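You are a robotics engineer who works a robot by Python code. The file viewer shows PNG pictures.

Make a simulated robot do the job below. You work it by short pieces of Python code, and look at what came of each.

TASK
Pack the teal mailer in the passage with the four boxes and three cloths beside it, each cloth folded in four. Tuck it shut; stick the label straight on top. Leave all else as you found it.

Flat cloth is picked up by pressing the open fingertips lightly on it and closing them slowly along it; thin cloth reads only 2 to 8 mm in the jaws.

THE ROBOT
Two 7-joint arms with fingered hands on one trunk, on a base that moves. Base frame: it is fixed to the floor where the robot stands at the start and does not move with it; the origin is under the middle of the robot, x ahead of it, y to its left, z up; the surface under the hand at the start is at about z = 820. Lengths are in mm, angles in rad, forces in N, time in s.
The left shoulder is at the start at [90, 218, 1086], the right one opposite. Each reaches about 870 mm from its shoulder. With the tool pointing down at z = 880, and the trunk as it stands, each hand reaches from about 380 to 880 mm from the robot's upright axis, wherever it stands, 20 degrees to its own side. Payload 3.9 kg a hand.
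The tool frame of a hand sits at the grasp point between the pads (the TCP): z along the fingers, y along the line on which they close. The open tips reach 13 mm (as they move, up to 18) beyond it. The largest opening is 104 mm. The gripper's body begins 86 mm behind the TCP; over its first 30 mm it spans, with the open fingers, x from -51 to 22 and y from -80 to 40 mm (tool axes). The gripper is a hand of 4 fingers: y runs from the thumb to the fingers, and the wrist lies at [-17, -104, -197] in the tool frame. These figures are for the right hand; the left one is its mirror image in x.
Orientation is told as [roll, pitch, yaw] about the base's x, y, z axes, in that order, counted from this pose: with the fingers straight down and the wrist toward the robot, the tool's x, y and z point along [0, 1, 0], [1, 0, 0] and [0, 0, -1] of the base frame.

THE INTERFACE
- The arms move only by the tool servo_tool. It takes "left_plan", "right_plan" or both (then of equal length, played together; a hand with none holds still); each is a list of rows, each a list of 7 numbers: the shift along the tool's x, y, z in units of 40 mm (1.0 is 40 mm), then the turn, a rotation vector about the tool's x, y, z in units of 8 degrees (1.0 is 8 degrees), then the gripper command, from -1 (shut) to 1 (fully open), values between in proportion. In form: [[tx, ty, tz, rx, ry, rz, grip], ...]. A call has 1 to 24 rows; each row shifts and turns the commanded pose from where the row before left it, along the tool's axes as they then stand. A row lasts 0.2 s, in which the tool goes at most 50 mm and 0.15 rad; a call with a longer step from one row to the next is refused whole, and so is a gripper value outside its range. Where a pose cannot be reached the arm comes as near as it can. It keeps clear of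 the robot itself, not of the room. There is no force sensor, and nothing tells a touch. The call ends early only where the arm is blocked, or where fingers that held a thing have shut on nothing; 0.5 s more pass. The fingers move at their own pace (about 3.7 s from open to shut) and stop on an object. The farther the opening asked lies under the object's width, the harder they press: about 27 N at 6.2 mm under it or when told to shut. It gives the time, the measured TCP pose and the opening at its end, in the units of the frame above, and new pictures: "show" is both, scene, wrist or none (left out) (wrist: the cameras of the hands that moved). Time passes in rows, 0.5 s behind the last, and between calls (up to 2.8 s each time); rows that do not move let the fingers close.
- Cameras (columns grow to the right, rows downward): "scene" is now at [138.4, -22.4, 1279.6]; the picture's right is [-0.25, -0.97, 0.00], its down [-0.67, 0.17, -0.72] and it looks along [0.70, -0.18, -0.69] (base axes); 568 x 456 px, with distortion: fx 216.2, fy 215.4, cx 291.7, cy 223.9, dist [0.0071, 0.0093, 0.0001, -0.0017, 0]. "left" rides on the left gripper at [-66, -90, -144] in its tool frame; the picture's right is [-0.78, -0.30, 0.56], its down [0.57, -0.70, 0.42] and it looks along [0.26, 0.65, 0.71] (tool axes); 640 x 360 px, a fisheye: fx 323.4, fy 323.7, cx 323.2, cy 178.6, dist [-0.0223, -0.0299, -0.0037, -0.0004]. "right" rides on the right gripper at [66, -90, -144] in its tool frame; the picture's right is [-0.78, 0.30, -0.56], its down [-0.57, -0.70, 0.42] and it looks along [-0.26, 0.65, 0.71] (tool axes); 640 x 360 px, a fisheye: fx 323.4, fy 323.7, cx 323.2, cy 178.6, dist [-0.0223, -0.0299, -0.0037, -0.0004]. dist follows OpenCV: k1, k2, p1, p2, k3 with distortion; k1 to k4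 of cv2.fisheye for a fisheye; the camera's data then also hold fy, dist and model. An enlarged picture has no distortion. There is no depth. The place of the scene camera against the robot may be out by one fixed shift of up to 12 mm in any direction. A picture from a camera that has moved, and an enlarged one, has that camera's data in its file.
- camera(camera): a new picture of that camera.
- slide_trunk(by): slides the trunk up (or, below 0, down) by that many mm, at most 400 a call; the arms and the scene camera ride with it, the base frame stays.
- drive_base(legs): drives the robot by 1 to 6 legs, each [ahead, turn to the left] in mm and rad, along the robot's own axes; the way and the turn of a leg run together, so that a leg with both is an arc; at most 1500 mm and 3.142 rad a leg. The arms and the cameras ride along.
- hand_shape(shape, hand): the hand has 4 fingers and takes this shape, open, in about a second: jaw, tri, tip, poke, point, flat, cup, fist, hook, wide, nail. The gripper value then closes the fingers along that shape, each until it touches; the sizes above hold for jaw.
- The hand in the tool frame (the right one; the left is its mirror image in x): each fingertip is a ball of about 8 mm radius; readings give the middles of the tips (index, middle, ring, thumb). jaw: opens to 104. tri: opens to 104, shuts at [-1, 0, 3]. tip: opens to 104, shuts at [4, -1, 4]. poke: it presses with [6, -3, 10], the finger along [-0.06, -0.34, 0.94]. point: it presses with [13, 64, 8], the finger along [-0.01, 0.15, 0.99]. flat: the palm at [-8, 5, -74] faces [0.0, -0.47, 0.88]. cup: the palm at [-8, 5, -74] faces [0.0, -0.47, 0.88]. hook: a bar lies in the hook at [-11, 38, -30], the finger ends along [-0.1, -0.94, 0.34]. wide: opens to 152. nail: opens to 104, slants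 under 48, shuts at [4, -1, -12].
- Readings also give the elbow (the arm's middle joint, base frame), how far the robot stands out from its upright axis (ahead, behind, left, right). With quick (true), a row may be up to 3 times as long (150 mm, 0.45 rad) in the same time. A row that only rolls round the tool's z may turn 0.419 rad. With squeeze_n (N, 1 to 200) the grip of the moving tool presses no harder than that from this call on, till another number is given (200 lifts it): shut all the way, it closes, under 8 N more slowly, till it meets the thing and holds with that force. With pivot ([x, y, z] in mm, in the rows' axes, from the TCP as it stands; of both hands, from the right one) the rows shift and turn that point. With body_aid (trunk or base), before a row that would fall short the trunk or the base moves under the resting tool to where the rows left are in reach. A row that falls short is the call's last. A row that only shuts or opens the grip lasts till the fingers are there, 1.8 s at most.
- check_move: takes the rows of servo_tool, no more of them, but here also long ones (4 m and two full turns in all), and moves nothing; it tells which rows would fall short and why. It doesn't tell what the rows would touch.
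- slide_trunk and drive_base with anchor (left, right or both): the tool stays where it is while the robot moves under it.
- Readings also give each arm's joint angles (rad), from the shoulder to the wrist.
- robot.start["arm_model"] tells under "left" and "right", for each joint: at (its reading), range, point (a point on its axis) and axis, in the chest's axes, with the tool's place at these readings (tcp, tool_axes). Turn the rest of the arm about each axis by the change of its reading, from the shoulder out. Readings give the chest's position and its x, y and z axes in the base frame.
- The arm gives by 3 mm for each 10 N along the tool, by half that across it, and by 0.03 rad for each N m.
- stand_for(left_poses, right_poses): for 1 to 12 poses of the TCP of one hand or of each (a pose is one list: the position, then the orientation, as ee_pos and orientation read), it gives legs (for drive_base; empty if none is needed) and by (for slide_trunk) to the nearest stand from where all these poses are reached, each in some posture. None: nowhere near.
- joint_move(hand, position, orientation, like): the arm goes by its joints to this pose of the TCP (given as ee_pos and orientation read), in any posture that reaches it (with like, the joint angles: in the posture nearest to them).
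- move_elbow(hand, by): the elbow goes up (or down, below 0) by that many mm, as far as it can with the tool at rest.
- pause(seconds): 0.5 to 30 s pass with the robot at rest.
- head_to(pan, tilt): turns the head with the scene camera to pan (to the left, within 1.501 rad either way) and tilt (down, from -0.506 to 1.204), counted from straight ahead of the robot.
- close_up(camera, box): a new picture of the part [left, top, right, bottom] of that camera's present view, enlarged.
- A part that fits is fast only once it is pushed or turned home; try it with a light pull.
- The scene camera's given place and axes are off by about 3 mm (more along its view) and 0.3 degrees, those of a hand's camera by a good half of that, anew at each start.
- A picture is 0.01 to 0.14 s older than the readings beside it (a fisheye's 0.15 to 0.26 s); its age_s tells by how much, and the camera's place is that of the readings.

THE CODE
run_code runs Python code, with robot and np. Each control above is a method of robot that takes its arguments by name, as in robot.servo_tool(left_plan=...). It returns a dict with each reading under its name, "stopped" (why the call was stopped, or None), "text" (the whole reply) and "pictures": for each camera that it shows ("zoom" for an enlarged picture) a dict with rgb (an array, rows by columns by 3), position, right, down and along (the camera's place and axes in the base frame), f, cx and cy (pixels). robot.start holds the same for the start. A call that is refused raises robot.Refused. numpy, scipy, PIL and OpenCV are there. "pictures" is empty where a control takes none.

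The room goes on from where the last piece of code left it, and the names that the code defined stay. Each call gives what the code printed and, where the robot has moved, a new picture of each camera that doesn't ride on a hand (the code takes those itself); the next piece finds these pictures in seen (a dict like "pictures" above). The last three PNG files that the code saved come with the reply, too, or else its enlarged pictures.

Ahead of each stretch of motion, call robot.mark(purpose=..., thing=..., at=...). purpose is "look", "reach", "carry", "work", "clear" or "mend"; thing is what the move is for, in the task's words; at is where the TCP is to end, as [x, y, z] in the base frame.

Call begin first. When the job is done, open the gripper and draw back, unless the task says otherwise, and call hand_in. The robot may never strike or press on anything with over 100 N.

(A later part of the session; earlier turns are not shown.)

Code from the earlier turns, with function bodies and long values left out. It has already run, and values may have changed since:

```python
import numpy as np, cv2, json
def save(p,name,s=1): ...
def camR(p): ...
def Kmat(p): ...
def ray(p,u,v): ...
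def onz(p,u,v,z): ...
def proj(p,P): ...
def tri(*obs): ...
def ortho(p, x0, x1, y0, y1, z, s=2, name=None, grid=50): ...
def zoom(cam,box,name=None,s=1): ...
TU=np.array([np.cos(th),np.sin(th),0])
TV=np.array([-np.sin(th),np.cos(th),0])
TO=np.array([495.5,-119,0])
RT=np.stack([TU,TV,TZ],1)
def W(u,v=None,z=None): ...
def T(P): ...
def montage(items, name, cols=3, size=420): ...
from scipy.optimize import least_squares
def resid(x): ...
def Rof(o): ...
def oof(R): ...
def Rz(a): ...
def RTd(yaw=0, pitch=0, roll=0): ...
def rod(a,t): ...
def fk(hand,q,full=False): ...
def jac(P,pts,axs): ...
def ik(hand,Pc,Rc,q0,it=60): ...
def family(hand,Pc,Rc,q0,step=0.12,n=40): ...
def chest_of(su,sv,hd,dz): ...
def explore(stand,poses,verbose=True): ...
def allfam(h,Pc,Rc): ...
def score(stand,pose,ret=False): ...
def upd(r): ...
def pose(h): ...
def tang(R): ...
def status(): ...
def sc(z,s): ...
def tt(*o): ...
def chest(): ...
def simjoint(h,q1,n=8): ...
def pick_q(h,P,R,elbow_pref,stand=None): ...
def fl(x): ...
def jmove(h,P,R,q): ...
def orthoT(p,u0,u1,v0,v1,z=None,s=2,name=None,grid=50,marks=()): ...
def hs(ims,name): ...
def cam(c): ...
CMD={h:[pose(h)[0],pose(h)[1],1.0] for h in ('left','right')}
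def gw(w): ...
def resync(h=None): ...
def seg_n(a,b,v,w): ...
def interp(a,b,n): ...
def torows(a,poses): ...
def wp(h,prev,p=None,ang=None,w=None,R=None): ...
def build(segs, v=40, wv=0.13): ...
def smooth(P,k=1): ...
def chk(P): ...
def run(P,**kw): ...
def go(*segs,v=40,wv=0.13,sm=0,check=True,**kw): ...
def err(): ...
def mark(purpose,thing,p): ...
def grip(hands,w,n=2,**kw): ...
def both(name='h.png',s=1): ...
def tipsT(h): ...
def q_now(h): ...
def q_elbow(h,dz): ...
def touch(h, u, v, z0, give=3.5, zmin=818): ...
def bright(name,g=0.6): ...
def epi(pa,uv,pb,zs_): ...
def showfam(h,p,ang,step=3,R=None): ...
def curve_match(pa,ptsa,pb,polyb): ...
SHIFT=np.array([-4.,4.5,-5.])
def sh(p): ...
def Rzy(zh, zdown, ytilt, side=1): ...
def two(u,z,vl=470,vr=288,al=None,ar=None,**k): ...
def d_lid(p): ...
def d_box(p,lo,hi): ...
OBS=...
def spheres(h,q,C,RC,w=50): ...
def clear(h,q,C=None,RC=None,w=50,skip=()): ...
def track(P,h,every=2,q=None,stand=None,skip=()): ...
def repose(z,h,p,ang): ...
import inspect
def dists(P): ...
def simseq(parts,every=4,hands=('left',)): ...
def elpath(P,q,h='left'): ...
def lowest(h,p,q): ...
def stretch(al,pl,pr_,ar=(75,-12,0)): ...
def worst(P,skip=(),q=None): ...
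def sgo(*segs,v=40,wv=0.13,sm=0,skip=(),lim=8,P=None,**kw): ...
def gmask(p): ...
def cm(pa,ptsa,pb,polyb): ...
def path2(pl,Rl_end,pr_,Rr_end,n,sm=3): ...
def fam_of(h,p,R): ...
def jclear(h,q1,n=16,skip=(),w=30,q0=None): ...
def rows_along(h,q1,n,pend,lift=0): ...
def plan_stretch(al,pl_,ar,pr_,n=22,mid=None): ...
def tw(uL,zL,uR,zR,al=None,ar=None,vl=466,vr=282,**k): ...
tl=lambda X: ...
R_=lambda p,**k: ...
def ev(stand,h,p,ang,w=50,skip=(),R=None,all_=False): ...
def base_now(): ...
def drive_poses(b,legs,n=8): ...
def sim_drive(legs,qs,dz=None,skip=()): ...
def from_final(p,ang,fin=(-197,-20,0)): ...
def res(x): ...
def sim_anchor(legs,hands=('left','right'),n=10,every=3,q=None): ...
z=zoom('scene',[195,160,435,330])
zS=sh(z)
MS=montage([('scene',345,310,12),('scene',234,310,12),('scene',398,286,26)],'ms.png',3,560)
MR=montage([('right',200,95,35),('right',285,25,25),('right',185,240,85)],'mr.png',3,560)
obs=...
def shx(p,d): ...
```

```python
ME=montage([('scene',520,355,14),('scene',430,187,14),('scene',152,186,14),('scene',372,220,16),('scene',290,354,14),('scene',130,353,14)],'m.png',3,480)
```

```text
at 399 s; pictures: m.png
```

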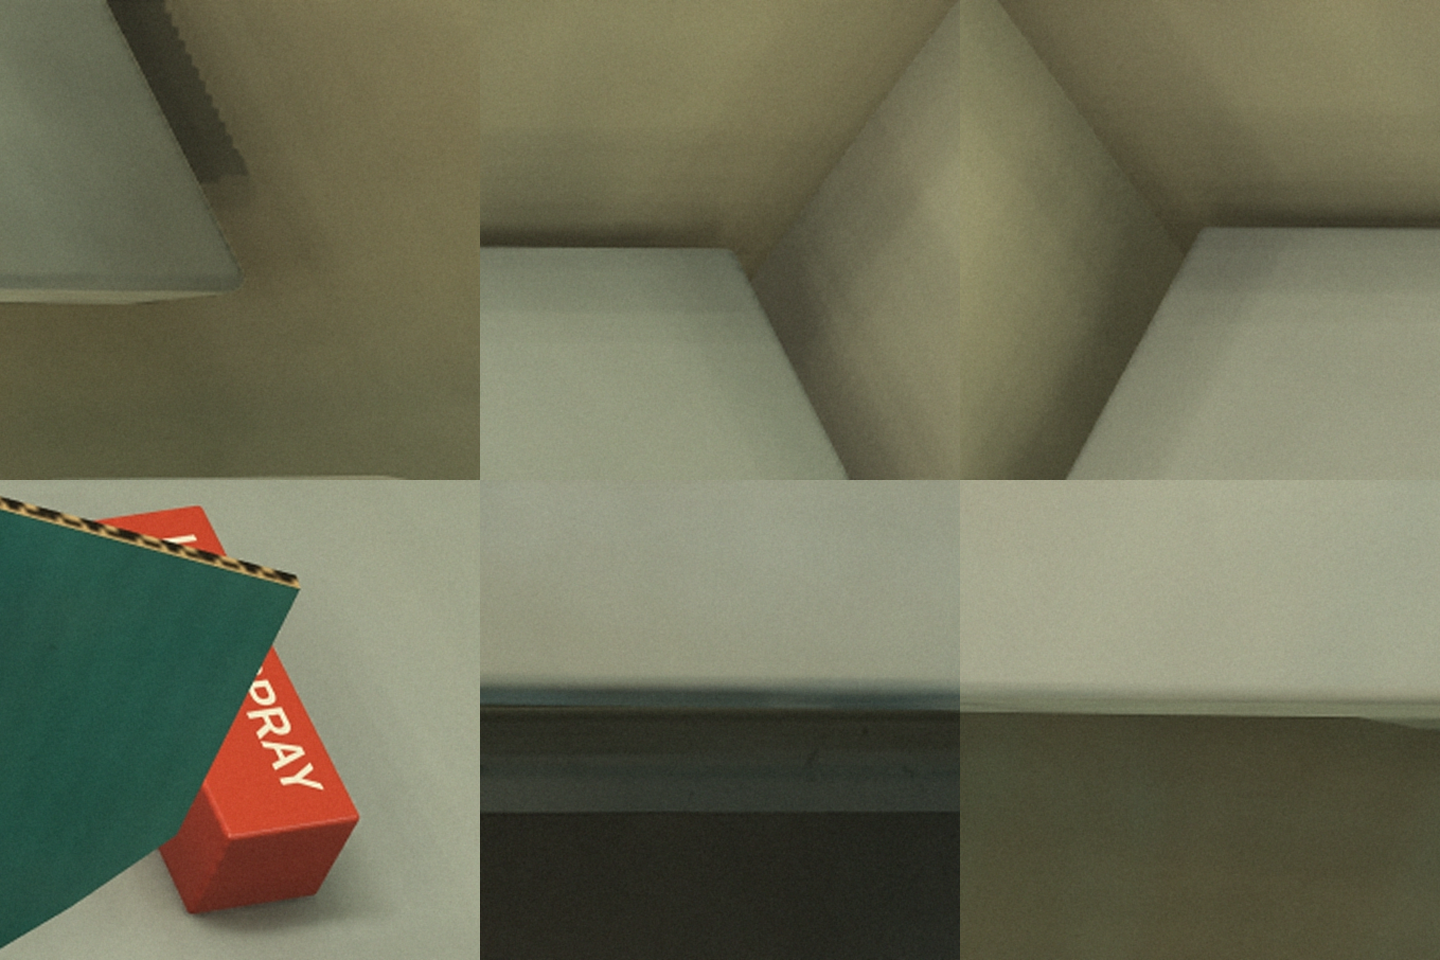

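```python
E_=[sh(m) for m in ME]
for k,uv,z_ in [(0,(245,288),817),(1,(733,248),819),(2,(1203,227),819),(4,(720,706),817),(5,(1200,703),817),(3,(191,913),820),(3,(316,894),820),(3,(231,837),854),(3,(358,817),854),(3,(202,506),854)]: print(k,uv,T(onz(E_[k],*uv,z_)).round(1))
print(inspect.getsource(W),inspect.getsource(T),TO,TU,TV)
```

```text
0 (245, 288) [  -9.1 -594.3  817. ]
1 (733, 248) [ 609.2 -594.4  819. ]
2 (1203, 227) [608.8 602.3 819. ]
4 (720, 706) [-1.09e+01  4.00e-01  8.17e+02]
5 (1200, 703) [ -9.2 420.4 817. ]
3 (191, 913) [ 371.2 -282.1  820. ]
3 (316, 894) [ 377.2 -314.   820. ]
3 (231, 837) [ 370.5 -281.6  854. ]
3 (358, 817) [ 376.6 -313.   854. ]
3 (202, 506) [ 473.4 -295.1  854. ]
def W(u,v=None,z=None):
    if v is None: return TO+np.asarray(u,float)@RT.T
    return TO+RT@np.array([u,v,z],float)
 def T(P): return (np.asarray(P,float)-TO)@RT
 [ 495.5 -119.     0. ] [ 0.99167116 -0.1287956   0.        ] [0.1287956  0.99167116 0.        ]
at 399 s; pictures: none, as the robot has not moved
```

```python
TO=TO+RT@np.array([-8,4.5,0.]); status()
OBS['disp']=lambda p:d_box(p,(97,-352,820),(245,-230,897))
segs=[R_((290,-325,975),ang=(93,0,-10),w=56),R_((400,-312,925),ang=(100.5,0,-10)),R_((426,-293,885))]
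P=build(segs); smooth(P,2); track(P,'right',2); print(chk(P))
```

```text
t 398.8 stopped None
left T [ 56.8 487.1 935. ] ypr [  0.2 -20.1   0.6] grip 30.0 jaw elbow [-383.  311. 1199.] q [-1.16  0.49  0.6   2.29  1.6  -0.52 -0.81]
right T [ 198.4 -289.3 1004.7] ypr [85.4  0.  -7.8] grip 31.7 tri elbow [-157. -495. 1169.] q [-0.34  1.08  0.21  2.37  1.61 -1.31 -1.02]
base [-181.  -12.] 0.7 chest z 1295.5 out [420.0, 260.0, 560.0, 560.0]
r 0  tcp [ 229 -301  995] wr [ 213 -405 1192] el [-127 -496 1167] m 0.27 j 4 q4 2.2 (40, 'finger', 'lid')
r 2  tcp [ 289 -319  974] wr [ 277 -424 1171] el [ -70 -489 1158] m 0.54 j 4 q4 2.0 (41, 'finger', 'lid')
r 4  tcp [ 345 -318  950] wr [ 340 -424 1147] el [ -11 -467 1147] m 0.59 j 6 q4 1.7 (55, 'finger', 'lid')
r 6  tcp [ 395 -310  922] wr [ 396 -415 1119] el [  45 -433 1143] m 0.55 j 6 q4 1.4 (87, 'finger', 'lid')
r 8  tcp [ 426 -293  885] wr [ 428 -399 1082] el [  79 -398 1139] m 0.59 j 6 q4 1.2 (110, 'palm', 'lid')
worst (38, 'finger', 'lid', 1)
every row is in reach
at 399 s; pictures: scene
```

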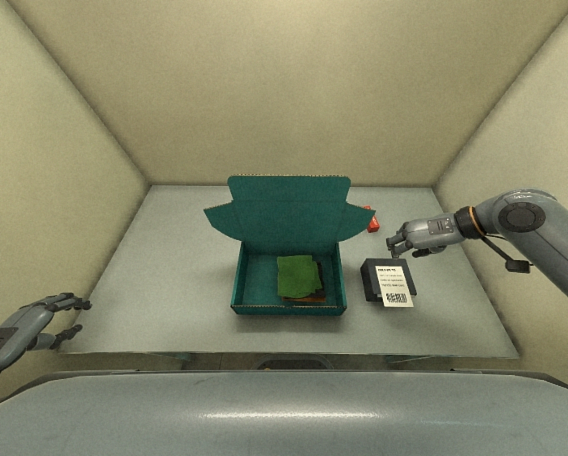

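```python
mark('reach','red box',(430,-293,842))
sgo(P=P,lim=20); status(); err()
pr=cam('right'); zr=zoom('right',[200,130,420,350]); save(pr,'h.png',2)
zs=sh(zoom('scene',[340,190,400,250]))
a=orthoT(zs,350,520,-370,-220,z=854,s=4,grid=25); b=orthoT(zr,350,520,-370,-220,z=854,s=4,grid=25); hs([a,b],'o.png')
```

```text
clear {'right': (38, 'finger', 'lid', 1)}
t 401.2 stopped None
left T [ 56.5 486.6 935.3] ypr [  0.2 -20.1   0.6] grip 30.0 jaw elbow [-383.  311. 1199.] q [-1.16  0.49  0.6   2.29  1.6  -0.52 -0.81]
right T [ 425.4 -293.4  885.5] ypr [100.5   0.  -10. ] grip 54.0 tri elbow [  79. -397. 1136.] q [ 0.62  0.72 -0.42  1.16  1.52 -1.43 -1.66]
base [-181.  -12.] 0.7 chest z 1295.5 out [650.0, 260.0, 560.0, 460.0]
left meas-cmd [-0.2 -0.4  0.3] rot [0. 0. 0.] w 30.0 tips [[-9.5, 21.6, 3.9], [11.5, 22.9, 4.2], [31.4, 23.0, -0.1], [-0.2, -23.4, 2.8]]
right meas-cmd [-0.6 -0.4  0.5] rot [ 0.   -0.03  0.01] w 54.0 tips [[9.8, 34.3, 4.0], [-11.5, 35.1, 3.5], [-30.1, -6.7, -53.7], [0.8, -36.6, 2.4]]
at 401 s; pictures: scene, h.png, o.png
```

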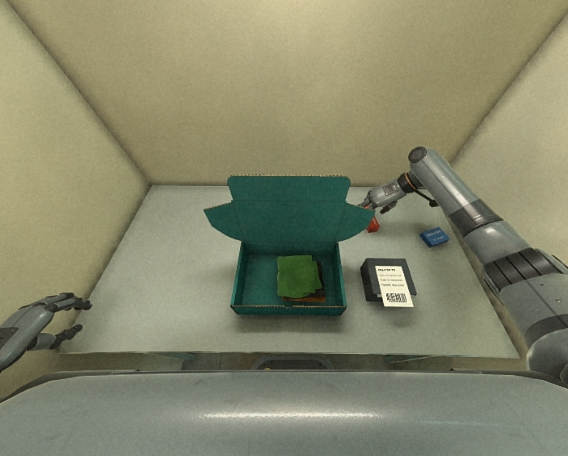

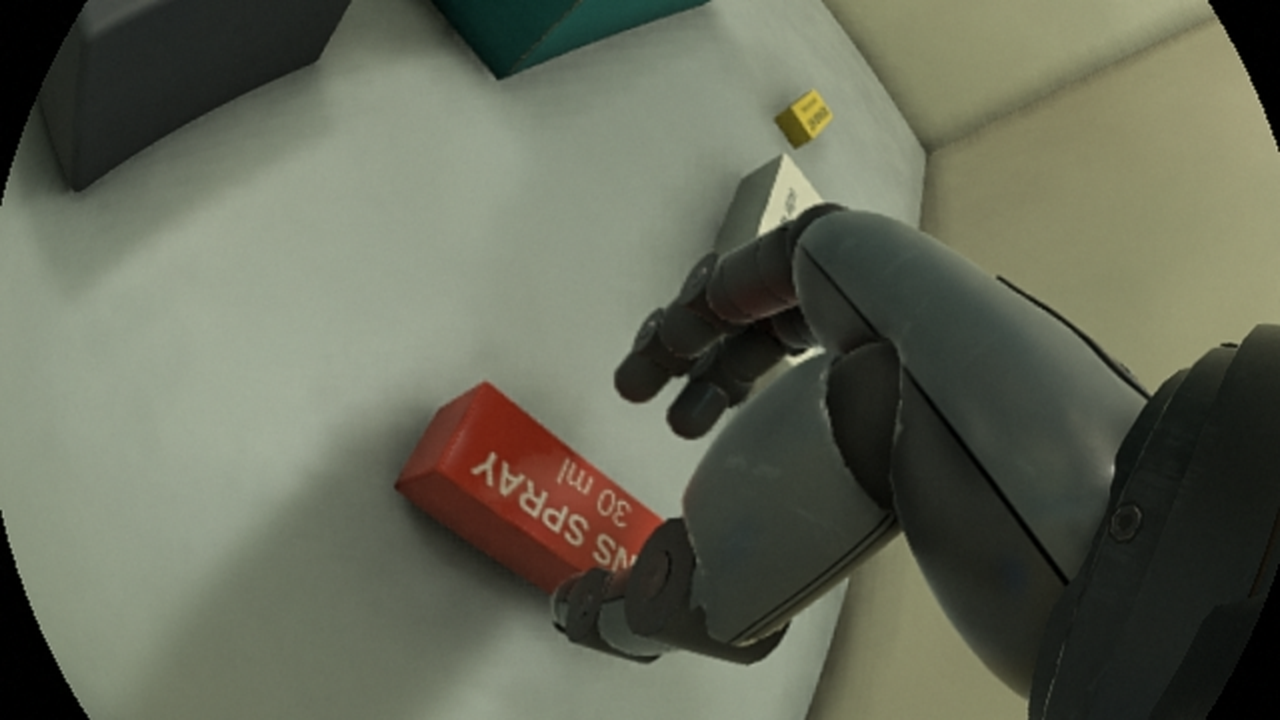

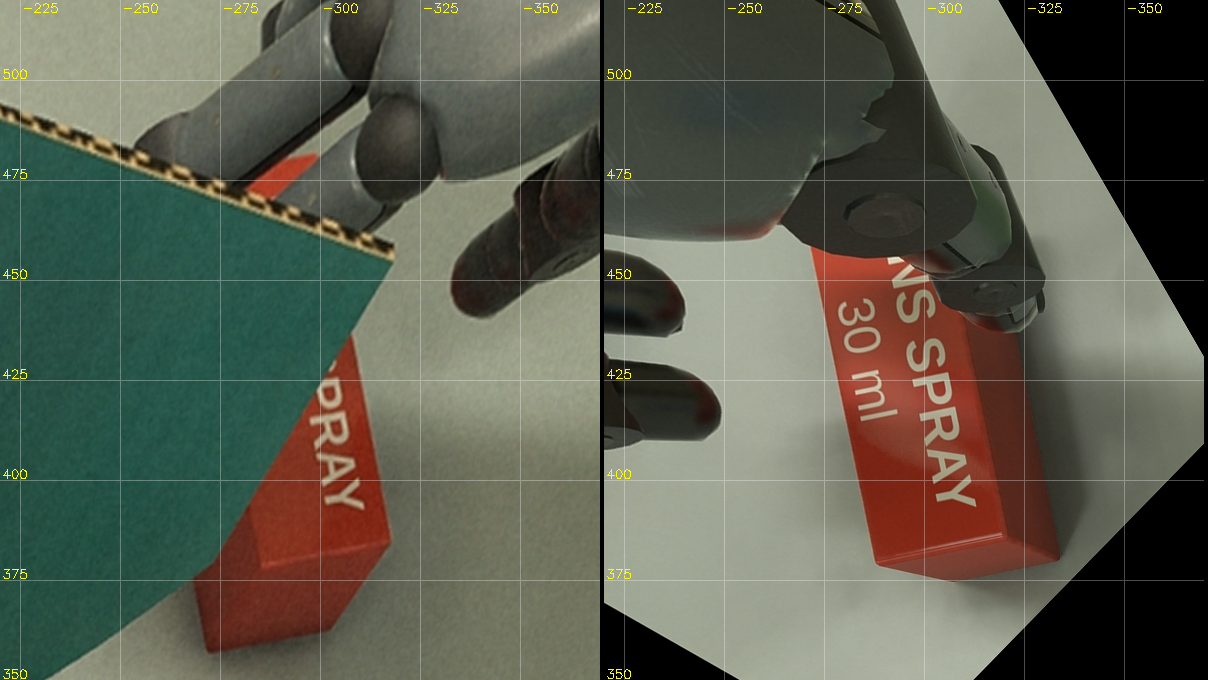

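```python
sgo(R_((432,-293.6,843),ang=(101.5,0,-10),w=52),v=16)
grip('right',10,n=3,squeeze_n=15); status(); err()
segs=[R_((425,-300,885),v=22),R_((360,-335,960),ang=(85,0,-10)),R_((215,-315,985),ang=(45,0,-10)),R_((190,-120,975),ang=(8,0,-10)),R_((208,-52,940),ang=(0,0,-10),v=25),R_((210,-50,895),v=18)]
P=build(segs); smooth(P,2); track(P,'right',2); print(chk(P))
```

```text
clear {'right': (76, 'palm', 'table', 2)}
t 403.7 stopped None
left T [ 56.8 486.9 935.1] ypr [  0.2 -20.1   0.6] grip 30.0 jaw elbow [-383.  311. 1199.] q [-1.16  0.49  0.6   2.29  1.6  -0.52 -0.81]
right T [ 432.  -293.9  843.5] ypr [101.3   0.  -10. ] grip 26.4 tri elbow [  95. -372. 1134.] q [ 0.67  0.64 -0.46  0.95  1.5  -1.39 -1.8 ]
base [-181.  -12.] 0.7 chest z 1295.5 out [660.0, 260.0, 560.0, 440.0]
left meas-cmd [ 0.  -0.2  0.1] rot [0. 0. 0.] w 30.0 tips [[-9.5, 21.6, 3.9], [11.5, 22.9, 4.2], [31.4, 23.0, -0.1], [-0.2, -23.4, 2.8]]
right meas-cmd [ 0.  -0.3  0.5] rot [ 0.01 -0.03 -0.19] w 26.4 tips [[8.8, 22.5, 4.0], [-11.4, 21.5, 3.4], [-29.3, -7.1, -60.0], [-0.1, -22.7, 3.0]]
r 0  tcp [ 427 -297  864] wr [ 431 -403 1061] el [  86 -386 1135] m 0.59 j 6 q4 1.1 (97, 'palm', 'table')
r 2  tcp [ 402 -312  910] wr [ 396 -418 1107] el [  44 -427 1135] m 0.59 j 6 q4 1.4 (96, 'finger', 'lid')
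r 4  tcp [ 359 -329  952] wr [ 332 -432 1149] el [ -19 -467 1142] m 0.68 j 6 q4 1.7 (73, 'upper', 'wallR')
r 6  tcp [ 312 -328  968] wr [ 262 -422 1165] el [ -84 -487 1151] m 0.5 j 4 q4 2.0 (53, 'upper', 'wallR')
r 8  tcp [ 263 -322  977] wr [ 193 -401 1173] el [-147 -491 1160] m 0.24 j 4 q4 2.3 (49, 'upper', 'wallR')
r 10  tcp [ 222 -302  983] wr [ 136 -363 1179] el [-196 -479 1156] m 0.03 j 4 q4 2.5 (54, 'finger', 'lid')
r 11 FAIL tcp [ 211 -274  983] wr [ 120 -324 1179] el [-129 -136 1023] m 0.03 j 4 q4 2.5 (42, 'finger', 'lid')
r 12 FAIL tcp [ 205 -237  981] wr [ 116 -273 1175] el [-164 -127 1031] m 0.03 j 4 q4 2.5 (21, 'finger', 'lid')
r 13 FAIL tcp [ 200 -198  979] wr [ 100 -220 1174] el [-204 -117 1046] m 0.03 j 4 q4 2.5 (27, 'finger', 'lid')
r 14  tcp [ 196 -160  977] wr [  90 -171 1173] el [-230 -108 1060] m 0.03 j 2 q4 2.4 (36, 'finger', 'lid')
r 16  tcp [ 195 -104  966] wr [  89  -98 1162] el [-242 -102 1069] m 0.03 j 2 q4 2.3 (38, 'finger', 'lid')
r 18  tcp [203 -70 948] wr [  98  -56 1145] el [-232 -103 1064] m 0.03 j 2 q4 2.1 (32, 'finger', 'lid')
r 20  tcp [208 -52 925] wr [ 104  -35 1121] el [-227 -105 1060] m 0.03 j 2 q4 2.0 (27, 'finger', 'lid')
r 22  tcp [210 -50 895] wr [ 106  -32 1091] el [-227 -111 1058] m 0.05 j 2 q4 1.9 (25, 'finger', 'lid')
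worst (21, 'finger', 'lid', 12)
right hand would fall short: row 15, 16, 17, 19, 20, 21, 22, 23 (row 15: joint 2, 4 at its end (1 is at the shoulder); short by 39.0 mm and 0.14 rad; another posture of the arm reaches the last pose; with body_aid the robot looks for a place from which the rows are in reach)
right fingertips at the last pose, as now bent (base frame): [[713.0, -186.0, 890.0], [710.0, -205.0, 893.0], [681.0, -209.0, 960.0], [668.0, -188.0, 892.0]]
at 404 s; pictures: scene
```

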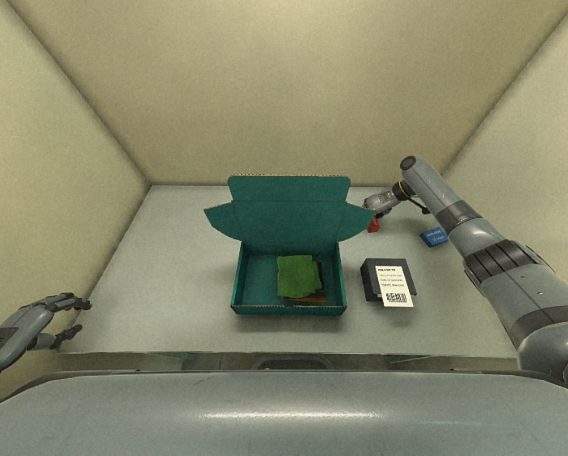

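```python
def carry(pts,sm=2,v=40):
    P=build([R_(p,ang=a,v=vv) for p,a,vv in pts],v=v); return smooth(P,sm)
P=carry([((425,-300,885),(101.5,0,-10),22),((360,-335,950),(95,0,-10),40),((225,-310,958),(90,0,-10),40),((195,-170,958),(80,0,-10),40),((203,-60,945),(35,0,-10),30),((210,-50,898),(2,0,-10),18)])
track(P,'right',2); print(len(P['right']))
print(chk({'right':P['right'][:24]}))
```

```text
r 0  tcp [ 427 -297  864] wr [ 431 -403 1061] el [  86 -386 1135] m 0.59 j 6 q4 1.1 (97, 'palm', 'table')
r 2  tcp [ 402 -312  907] wr [ 402 -418 1103] el [  50 -423 1136] m 0.56 j 6 q4 1.3 (96, 'finger', 'lid')
r 4  tcp [ 355 -328  943] wr [ 347 -434 1139] el [  -5 -461 1142] m 0.58 j 6 q4 1.6 (75, 'finger', 'lid')
r 6  tcp [ 292 -322  954] wr [ 279 -428 1150] el [ -69 -485 1150] m 0.58 j 4 q4 1.9 (55, 'finger', 'lid')
r 8  tcp [ 235 -299  957] wr [ 217 -404 1154] el [-124 -493 1159] m 0.33 j 4 q4 2.2 (41, 'finger', 'lid')
r 10  tcp [ 210 -240  958] wr [ 183 -343 1154] el [-138 -489 1153] m 0.14 j 4 q4 2.4 (34, 'finger', 'lid')
r 12  tcp [ 198 -177  957] wr [ 163 -277 1154] el [-126 -477 1133] m 0.03 j 4 q4 2.5 (35, 'finger', 'mailerR')
r 14  tcp [ 197 -139  954] wr [ 140 -228 1151] el [-173 -317 1023] m 0.03 j 4 q4 2.5 (29, 'thumb', 'mailerR')
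r 16  tcp [ 200 -107  951] wr [ 124 -182 1147] el [-182 -286 1017] m 0.07 j 4 q4 2.4 (32, 'thumb', 'mailerR')
r 18  tcp [202 -77 946] wr [ 112 -132 1143] el [-188 -249 1015] m 0.15 j 4 q4 2.4 (29, 'finger', 'lid')
r 20  tcp [204 -59 935] wr [ 104  -93 1132] el [-197 -217 1017] m 0.26 j 4 q4 2.3 (26, 'finger', 'lid')
r 22  tcp [207 -54 917] wr [ 102  -64 1113] el [-205 -192 1023] m 0.33 j 2 q4 2.1 (24, 'finger', 'lid')
r 24  tcp [210 -50 898] wr [ 105  -36 1094] el [-206 -167 1028] m 0.25 j 2 q4 2.0 (25, 'finger', 'lid')
worst (24, 'finger', 'lid', 22)
25
every row is in reach
at 404 s; pictures: scene
```

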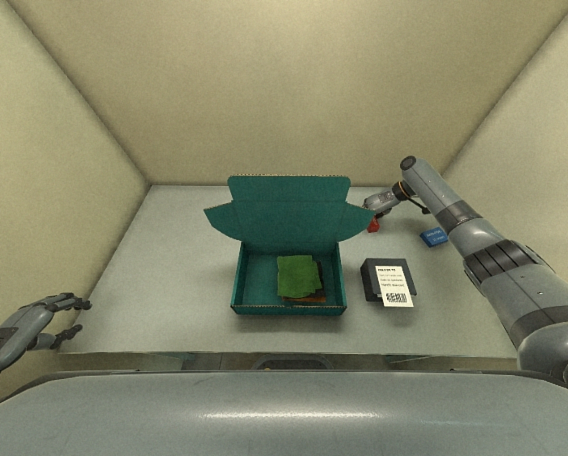

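```python
P=carry([((425,-300,885),(101.5,0,-10),22),((360,-335,946),(98,0,-10),40),((228,-305,952),(96,0,-10),40),((206,-150,950),(92,0,-10),40),((205,-62,938),(45,0,-10),30),((210,-48,896),(2,0,-10),18)])
track(P,'right',3); print(len(P['right']))
mark('carry','red box',(210,-48,868))
sgo(P=P,lim=15); status(); err()
MM=montage([('scene',305,275,45),('right',290,250,100)],'m.png',2,700); bright('m.png',0.75)
```

```text
r 0  tcp [ 427 -297  864] wr [ 431 -403 1060] el [  86 -386 1135] m 0.59 j 6 q4 1.1 (97, 'palm', 'table')
r 3  tcp [ 381 -322  924] wr [ 380 -428 1121] el [  28 -441 1139] m 0.55 j 6 q4 1.5 (86, 'finger', 'lid')
r 6  tcp [ 294 -320  949] wr [ 289 -426 1145] el [ -59 -482 1148] m 0.62 j 6 q4 1.9 (52, 'finger', 'disp')
r 9  tcp [ 224 -264  951] wr [ 216 -370 1148] el [-116 -489 1152] m 0.28 j 4 q4 2.2 (29, 'finger', 'lid')
r 12  tcp [ 208 -160  950] wr [ 194 -265 1146] el [ -92 -470 1124] m 0.13 j 4 q4 2.4 (25, 'finger', 'mailerR')
r 15  tcp [ 206 -112  945] wr [ 156 -206 1141] el [-103 -436 1085] m 0.06 j 4 q4 2.4 (23, 'thumb', 'mailerR')
r 18  tcp [205 -75 939] wr [ 127 -146 1136] el [-115 -380 1043] m 0.11 j 4 q4 2.4 (29, 'finger', 'lid')
r 21  tcp [207 -57 924] wr [ 108  -95 1120] el [-132 -324 1019] m 0.24 j 4 q4 2.3 (24, 'finger', 'lid')
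r 24  tcp [209 -50 903] wr [ 103  -50 1099] el [-143 -273 1009] m 0.42 j 4 q4 2.1 (24, 'finger', 'lid')
r 25  tcp [210 -48 896] wr [ 105  -34 1092] el [-144 -256 1007] m 0.48 j 4 q4 2.0 (25, 'finger', 'lid')
worst (22, 'thumb', 'mailerR', 14)
26
clear {'right': (22, 'thumb', 'mailerR', 14)}
t 410.0 stopped None
left T [ 56.5 486.9 935.1] ypr [  0.2 -20.1   0.6] grip 30.0 jaw elbow [-383.  311. 1199.] q [-1.16  0.49  0.6   2.29  1.6  -0.52 -0.81]
right T [209.8 -48.5 897. ] ypr [  2.1  -0.1 -10.1] grip 25.9 tri elbow [-127. -275. 1008.] q [-0.11  0.22 -0.96  2.05 -0.56 -1.51  0.81]
base [-181.  -12.] 0.7 chest z 1295.4 out [450.0, 260.0, 560.0, 330.0]
left meas-cmd [-0.3 -0.1  0.1] rot [0. 0. 0.] w 30.0 tips [[-9.5, 21.6, 3.9], [11.5, 22.9, 4.2], [31.4, 23.0, -0.1], [-0.2, -23.4, 2.8]]
right meas-cmd [-0.2 -0.5  1. ] rot [-0.08 -0.12  0.07] w 25.9 tips [[10.1, 20.0, 4.1], [-11.4, 21.5, 3.4], [-30.1, -4.8, -64.0], [-1.5, -23.3, 2.8]]
at 410 s; pictures: scene, m.png
```

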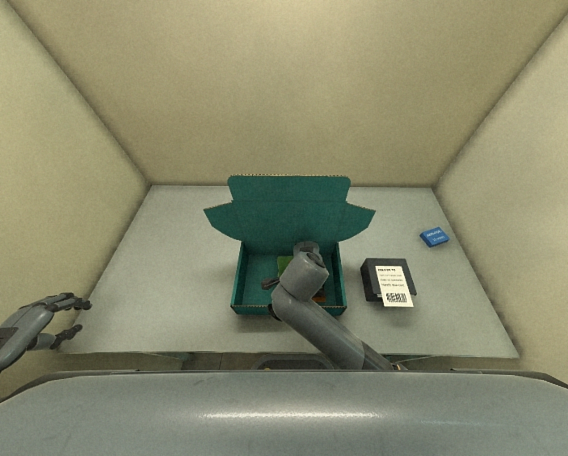

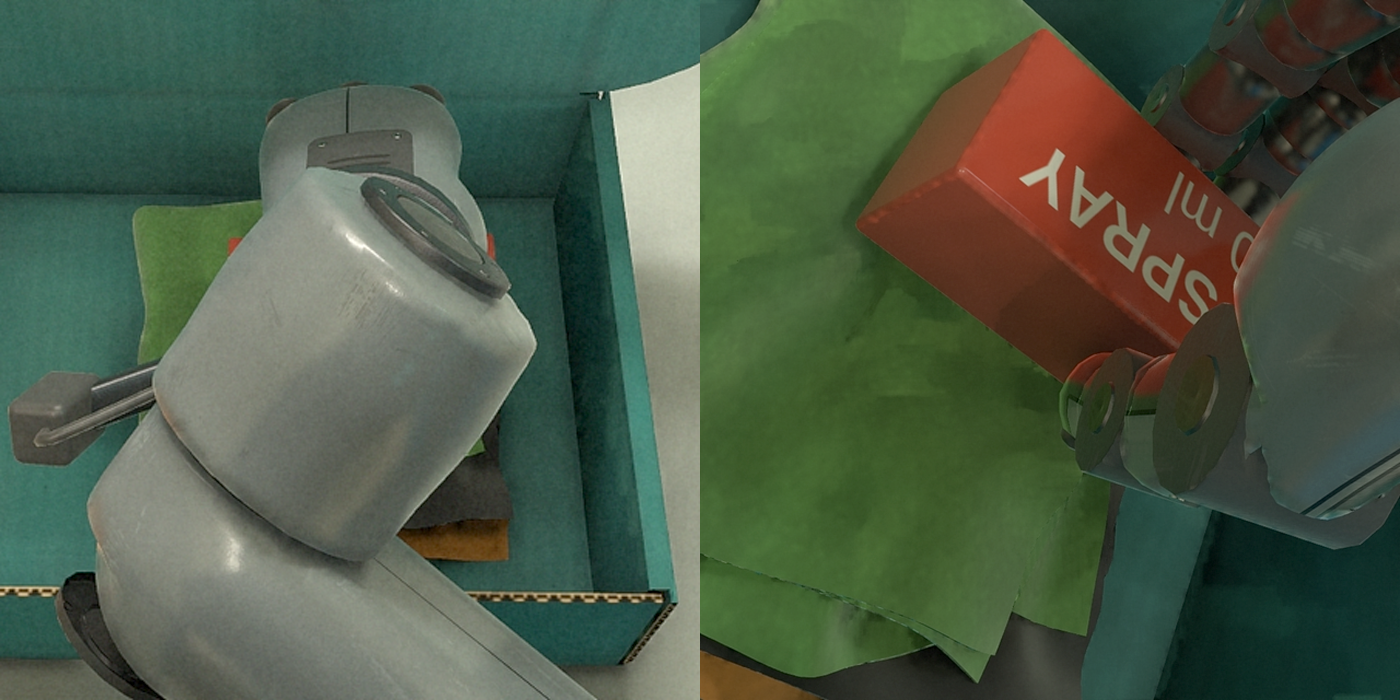

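```python
sgo(R_((210,-48,872),v=13),R_((210,-48,862),v=6),lim=10); err()
MM=montage([('right',290,250,100)],'m.png',1,700); bright('m.png',0.75)
```

```text
clear {'right': (25, 'finger', 'lid', 0)}
left meas-cmd [ 0.  -0.2  0. ] rot [0. 0. 0.] w 30.0 tips [[-9.5, 21.6, 3.9], [11.5, 22.9, 4.2], [31.4, 23.0, -0.1], [-0.2, -23.4, 2.8]]
right meas-cmd [-0.  -0.6  0.8] rot [-0.08 -0.12  0.19] w 25.9 tips [[10.1, 20.0, 4.1], [-11.4, 21.5, 3.4], [-30.1, -4.8, -64.0], [-1.5, -23.3, 2.8]]
at 412 s; pictures: scene, m.png
```

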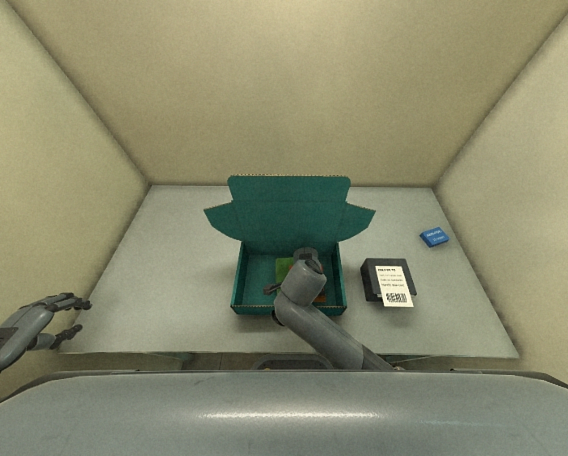

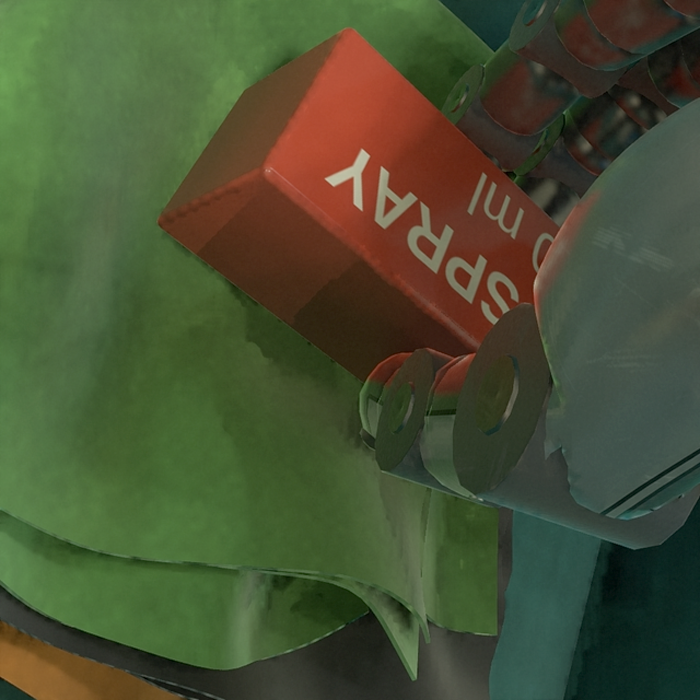

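```python
mark('clear','red box',(205,-52,935))
sgo(R_((210,-48,862),w=44,n=2),dict(right={},n=1),R_((208,-50,900),v=20),lim=10)
for roll in (48,55):
    segs=[R_((203,-60,945),ang=(5,0,10),v=30),R_((205,-120,960),ang=(12,0,40)),R_((222,-275,962),ang=(12,0,roll),w=76),R_((350,-285,935),ang=(9,0,roll)),R_((432,-235,900),v=35)]
    P=build(segs); smooth(P,2); print(len(P['right'])); q_=track(P,'right',3)
    sv=list(CMD['right']); CMD['right']=list(P['right'][-1]); track(build([R_((446,-160,880)),R_((448,-120,846))]),'right',2,q=q_); CMD['right']=sv
```

```text
clear {'right': (18, 'finger', 'mailerB', 1)}
19
r 0  tcp [206 -53 915] wr [ 103  -64 1112] el [-144 -283 1010] m 0.35 j 4 q4 2.2 (24, 'finger', 'lid')
r 3  tcp [204 -73 947] wr [ 108 -154 1132] el [-180 -313 1023] m 0.12 j 4 q4 2.4 (24, 'finger', 'lid')
r 6  tcp [ 205 -110  957] wr [ 126 -250 1111] el [-203 -351 1043] m 0.07 j 4 q4 2.4 (18, 'finger', 'mailerR')
r 9  tcp [ 213 -198  961] wr [ 142 -365 1091] el [-209 -391 1068] m 0.18 j 4 q4 2.3 (5, 'finger', 'lid')
r 12  tcp [ 256 -275  955] wr [ 184 -450 1074] el [-167 -411 1069] m 0.47 j 4 q4 2.0 (35, 'finger', 'lid')
r 15  tcp [ 348 -278  933] wr [ 270 -449 1052] el [ -80 -406 1062] m 0.78 j 4 q4 1.7 (56, 'thumb', 'disp')
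r 18  tcp [ 432 -235  900] wr [ 353 -407 1019] el [   5 -372 1065] m 0.93 j 2 q4 1.4 (87, 'palm', 'table')
worst (5, 'finger', 'lid', 9)
r 0  tcp [ 439 -197  890] wr [ 360 -369 1009] el [  12 -357 1059] m 0.87 j 2 q4 1.4 (67, 'cam', 'lid')
r 2  tcp [ 447 -140  863] wr [ 368 -312  982] el [  23 -327 1052] m 0.78 j 2 q4 1.3 (22, 'fore', 'lid')
r 3  tcp [ 448 -120  846] wr [ 369 -292  965] el [  28 -314 1050] m 0.74 j 2 q4 1.2 (4, 'fore', 'lid')
worst (4, 'fore', 'lid', 3)
19
r 0  tcp [206 -53 915] wr [ 103  -64 1112] el [-144 -283 1010] m 0.35 j 4 q4 2.2 (24, 'finger', 'lid')
r 3  tcp [204 -73 947] wr [ 108 -154 1132] el [-180 -313 1023] m 0.12 j 4 q4 2.4 (24, 'finger', 'lid')
r 6  tcp [ 205 -110  957] wr [ 126 -250 1111] el [-203 -351 1043] m 0.07 j 4 q4 2.4 (18, 'finger', 'mailerR')
r 9  tcp [ 213 -198  961] wr [ 144 -372 1081] el [-208 -390 1067] m 0.22 j 4 q4 2.3 (5, 'finger', 'lid')
r 12  tcp [ 256 -275  955] wr [ 187 -463 1054] el [-162 -408 1066] m 0.55 j 4 q4 2.0 (36, 'finger', 'lid')
r 15  tcp [ 348 -278  933] wr [ 272 -463 1032] el [ -75 -402 1060] m 0.85 j 6 q4 1.6 (54, 'thumb', 'disp')
r 18  tcp [ 432 -235  900] wr [ 356 -420  999] el [  13 -368 1066] m 0.91 j 2 q4 1.3 (78, 'palm', 'table')
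worst (5, 'finger', 'lid', 9)
r 0  tcp [ 439 -197  890] wr [ 363 -382  989] el [  18 -352 1061] m 0.86 j 2 q4 1.3 (68, 'palm', 'table')
r 2  tcp [ 447 -140  863] wr [ 371 -325  962] el [  30 -322 1054] m 0.76 j 2 q4 1.2 (37, 'fore', 'lid')
r 3  tcp [ 448 -120  846] wr [ 372 -305  945] el [  36 -309 1053] m 0.72 j 2 q4 1.1 (20, 'fore', 'lid')
worst (20, 'fore', 'lid', 3)
at 414 s; pictures: scene
```

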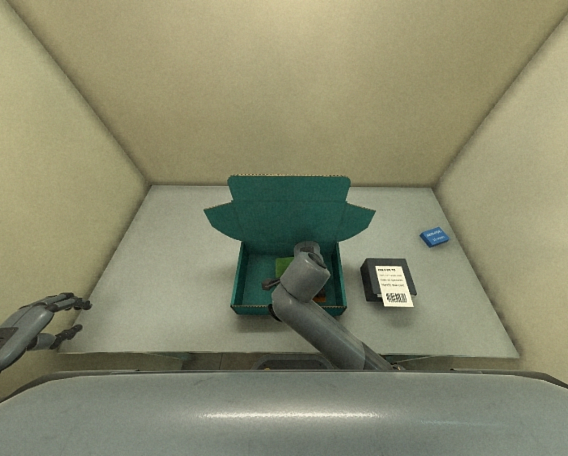

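```python
roll=55
segs=[R_((200,-60,948),ang=(5,0,10),v=30),R_((196,-120,964),ang=(12,0,42)),R_((205,-280,962),ang=(12,0,roll)),R_((350,-290,935),ang=(9,0,roll),w=76),R_((434,-225,900),v=35)]
mark('reach','white box',(448,-124,846))
sgo(*segs,sm=2,lim=15); status(); err()
pr=cam('right'); save(pr,'h.png',2); z=zoom('scene',[215,215,365,335],'z.png',1.5)
```

```text
clear {'right': (18, 'finger', 'mailerR', 7)}
t 419.3 stopped None
left T [ 56.4 486.5 935.3] ypr [  0.2 -20.2   0.6] grip 30.0 jaw elbow [-383.  311. 1199.] q [-1.16  0.49  0.6   2.29  1.6  -0.52 -0.81]
right T [ 433.7 -224.7  901.3] ypr [ 9.1  0.  55.2] grip 79.0 tri elbow [  14. -363. 1063.] q [ 0.32  0.49 -0.03  1.29  1.49 -1.08 -0.06]
base [-181.  -12.] 0.7 chest z 1295.2 out [690.0, 260.0, 560.0, 460.0]
left meas-cmd [-0.4 -0.6  0.3] rot [ 0.   -0.06 -0.  ] w 30.0 tips [[-9.5, 21.6, 3.9], [11.5, 22.9, 4.2], [31.4, 23.0, -0.1], [-0.2, -23.4, 2.8]]
right meas-cmd [-0.3  0.3  1.3] rot [0.23 0.04 0.12] w 79.0 tips [[11.1, 46.3, 3.7], [-10.9, 45.1, 3.7], [-29.6, -7.1, -54.6], [-0.1, -47.7, 2.7]]
at 419 s; pictures: scene, h.png, z.png
```

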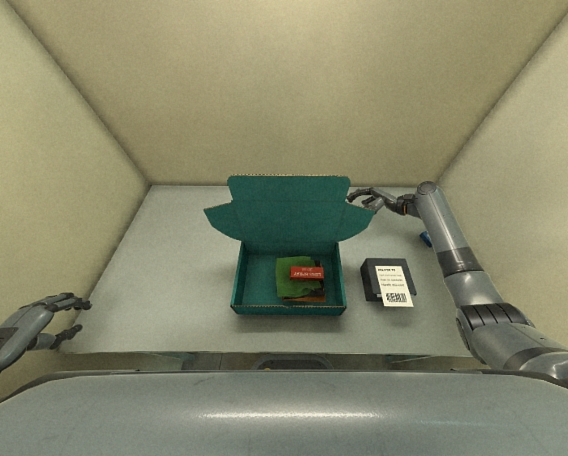

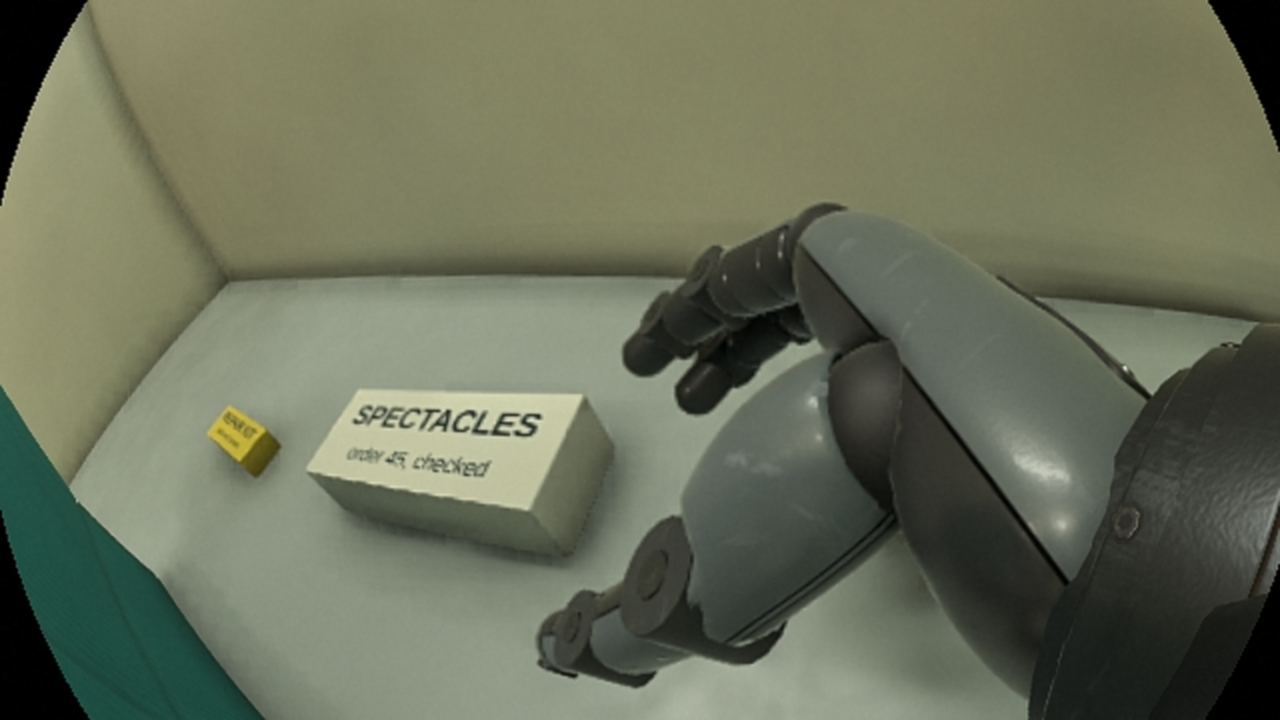

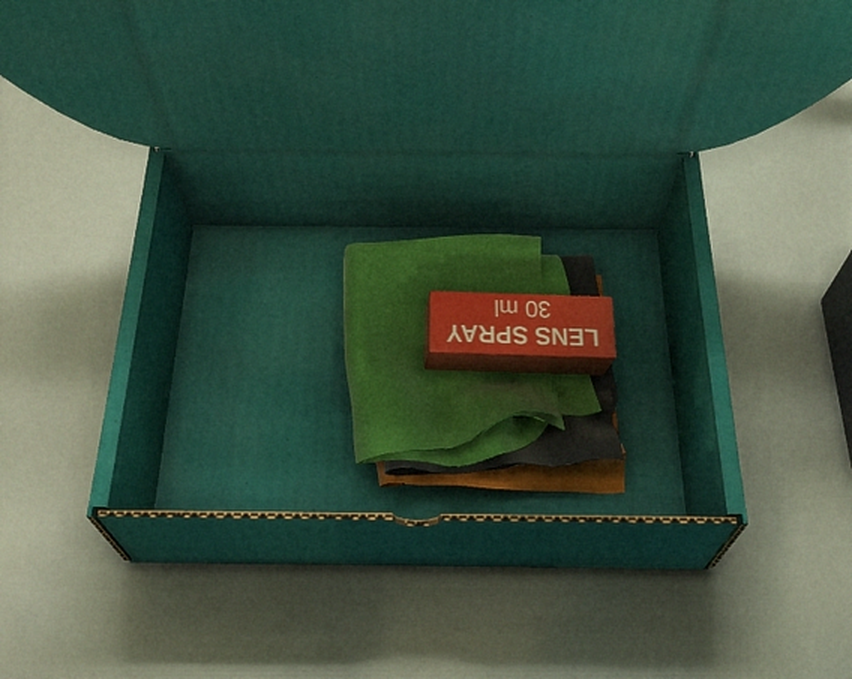

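```python
MM=montage([('right',230,235,85),('right',122,220,24)],'m.png',2,760)
```

```text
at 419 s; pictures: m.png
```

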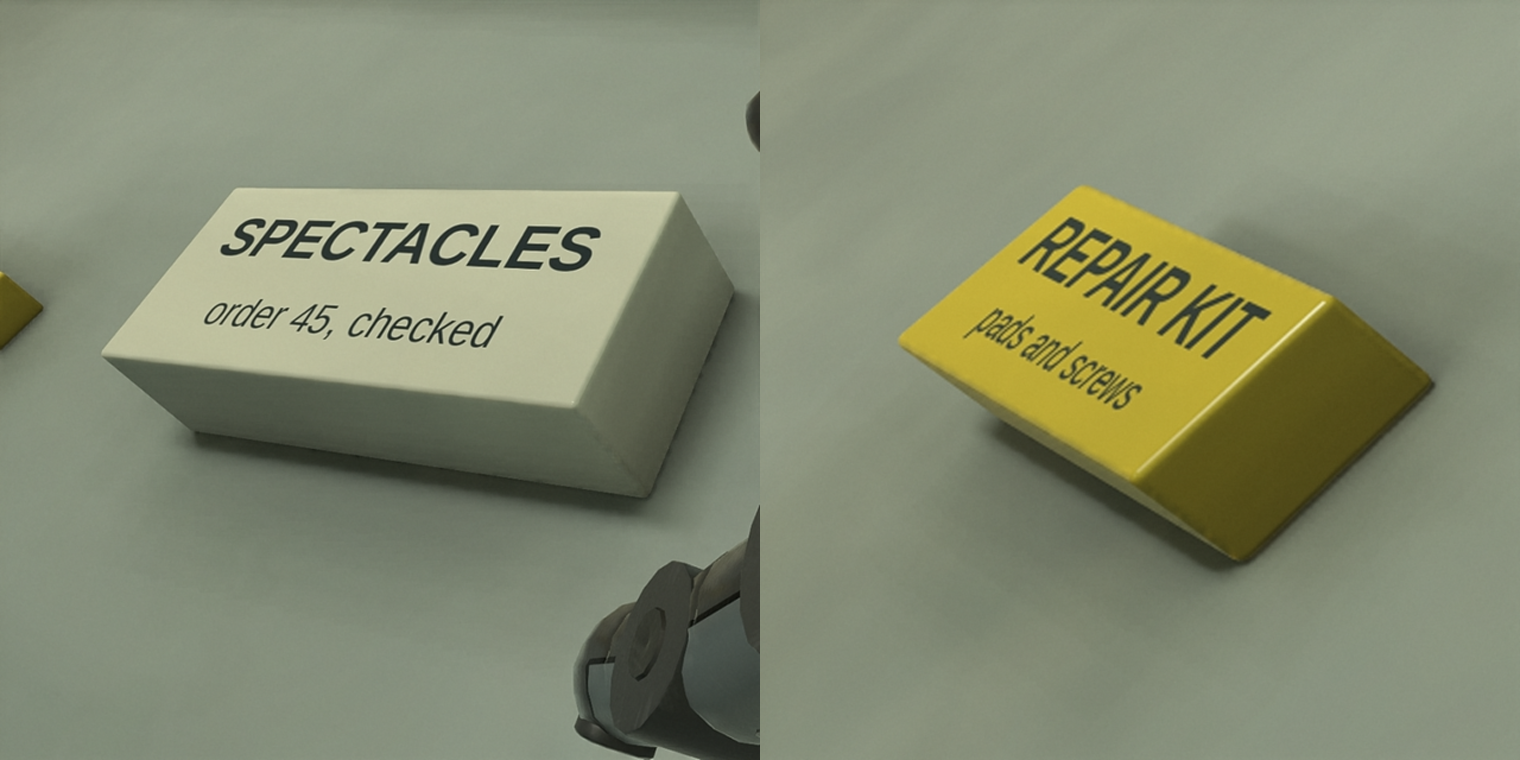

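```python
def fitbox(obs,x0,z0=820.5):
    # obs: (cam,(sl,sw,top),uv); x=(u,v,heading deg,L,Wd,H)
    def corner(x,s):
        a=np.radians(x[2]); return W(x[0]+s[0]*x[3]/2*np.cos(a)-s[1]*x[4]/2*np.sin(a),x[1]+s[0]*x[3]/2*np.sin(a)+s[1]*x[4]/2*np.cos(a),z0+s[2]*x[5])
    f=lambda x:np.concatenate([proj(c,corner(x,s)[None])[0]-np.array(uv) for c,s,uv in obs])
    r=least_squares(f,x0); return r.x.round(1),np.abs(r.fun).max().round(1)
c0,c1=MM
print(fitbox([(c0,(1,-1,1),(235,187)),(c0,(-1,-1,1),(682,192)),(c0,(-1,1,1),(577,408)),(c0,(1,1,1),(101,356)),(c0,(1,1,0),(195,431)),(c0,(-1,1,0),(647,498)),(c0,(-1,-1,0),(736,290))],[441,-75,99,153,57,39]))
print(fitbox([(c1,(1,-1,1),(1083,183)),(c1,(-1,-1,1),(1331,297)),(c1,(-1,1,1),(1135,482)),(c1,(1,1,1),(897,343)),(c1,(-1,1,0),(1238,561)),(c1,(-1,-1,0),(1432,379))],[402,166,85,88,28,18]))
```

```text
(array([452.5, -77.8,  98.8, 155.4,  60.2,  37.9]), np.float64(3.2))
(array([416.7, 157.5,  87.1,  89.6,  31.8,  18.6]), np.float64(3.6))
at 419 s; pictures: none, as the robot has not moved
```

```python
segs=[R_((462,-175,882),ang=(8.8,0,55),w=84,v=30),R_((459,-121,847),v=18)]
sgo(*segs,sm=1,lim=12); err()
MM=montage([('right',310,235,110)],'m0.png',1,600)
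grip('right',20,n=3,squeeze_n=27); status(); err()
MM=montage([('right',310,235,110)],'m.png',1,600)
```

```text
clear {'right': (22, 'fore', 'lid', 6)}
left meas-cmd [-0.1 -0.3  0.1] rot [0. 0. 0.] w 30.0 tips [[-9.5, 21.6, 3.9], [11.5, 22.9, 4.2], [31.4, 23.0, -0.1], [-0.2, -23.4, 2.8]]
right meas-cmd [0.  0.1 0.7] rot [ 0.25 -0.08  0.2 ] w 86.6 tips [[10.9, 49.3, 4.2], [-11.2, 50.7, 4.0], [-29.6, -7.1, -54.6], [-0.2, -50.3, 2.8]]
t 423.1 stopped None
left T [ 56.9 486.8 935.1] ypr [  0.2 -20.1   0.6] grip 30.0 jaw elbow [-383.  311. 1199.] q [-1.16  0.49  0.6   2.29  1.6  -0.52 -0.81]
right T [ 459.2 -121.3  847.5] ypr [ 9.  -0.1 55.2] grip 48.0 tri elbow [  47. -304. 1058.] q [ 0.44  0.3  -0.15  1.08  1.4  -0.91 -0.13]
base [-181.  -12.] 0.7 chest z 1295.3 out [710.0, 260.0, 560.0, 360.0]
left meas-cmd [ 0.1 -0.3  0.1] rot [0. 0. 0.] w 30.0 tips [[-9.5, 21.6, 3.9], [11.5, 22.9, 4.2], [31.4, 23.0, -0.1], [-0.2, -23.4, 2.8]]
right meas-cmd [ 0.2 -0.3  0.5] rot [ 0.25 -0.08  0.2 ] w 48.0 tips [[10.2, 34.1, 3.6], [-11.3, 34.5, 3.8], [-30.0, -6.9, -62.1], [-0.9, -35.8, 2.7]]
at 423 s; pictures: scene, m0.png, m.png
```

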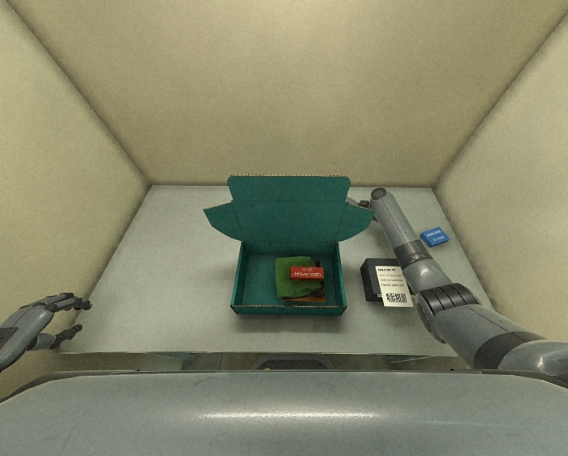

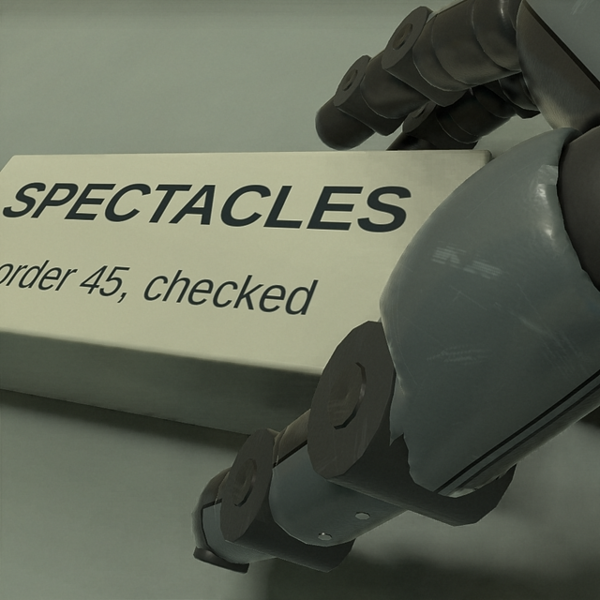

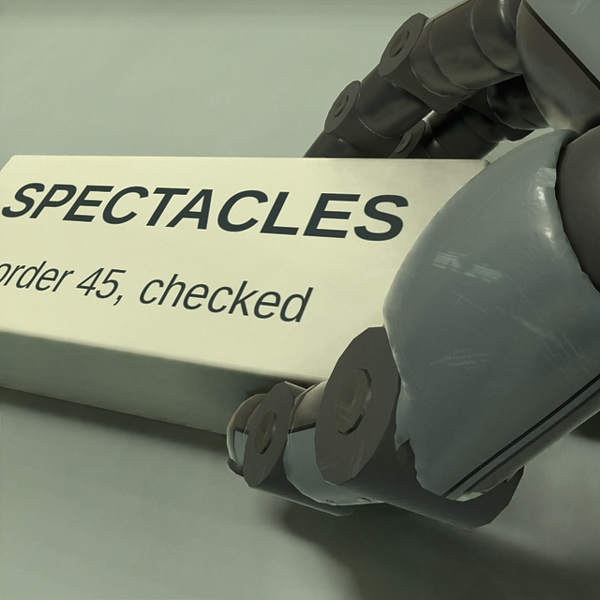

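```python
mark('carry','white box',(434,-350,847))
sgo(R_((459,-126,859),v=8),R_((434,-345,860),ang=(3,0,55),v=34),R_((434,-350,848),v=7),sm=1,lim=12); status(); err()
MM=montage([('right',310,235,110),('scene',385,215,40)],'m.png',2,600)
```

```text
clear {'right': (24, 'fore', 'lid', 0)}
t 425.9 stopped None
left T [ 56.8 486.7 935.2] ypr [  0.2 -20.1   0.6] grip 30.0 jaw elbow [-383.  311. 1199.] q [-1.16  0.49  0.6   2.29  1.6  -0.52 -0.81]
right T [ 434.2 -350.3  848.6] ypr [ 3.  -0.1 54.9] grip 47.8 tri elbow [  56. -379. 1100.] q [ 0.49  0.56  0.13  0.73  1.61 -1.18 -0.44]
base [-181.  -12.] 0.7 chest z 1295.3 out [680.0, 260.0, 560.0, 580.0]
left meas-cmd [ 0.1 -0.4  0.2] rot [0. 0. 0.] w 30.0 tips [[-9.5, 21.6, 3.9], [11.5, 22.9, 4.2], [31.4, 23.0, -0.1], [-0.2, -23.4, 2.8]]
right meas-cmd [ 0.2 -0.3  0.6] rot [-0.1  -0.12 -0.01] w 47.8 tips [[10.2, 34.1, 3.6], [-11.3, 34.5, 3.8], [-30.0, -4.6, -63.7], [-0.9, -35.8, 2.7]]
at 426 s; pictures: scene, m.png
```

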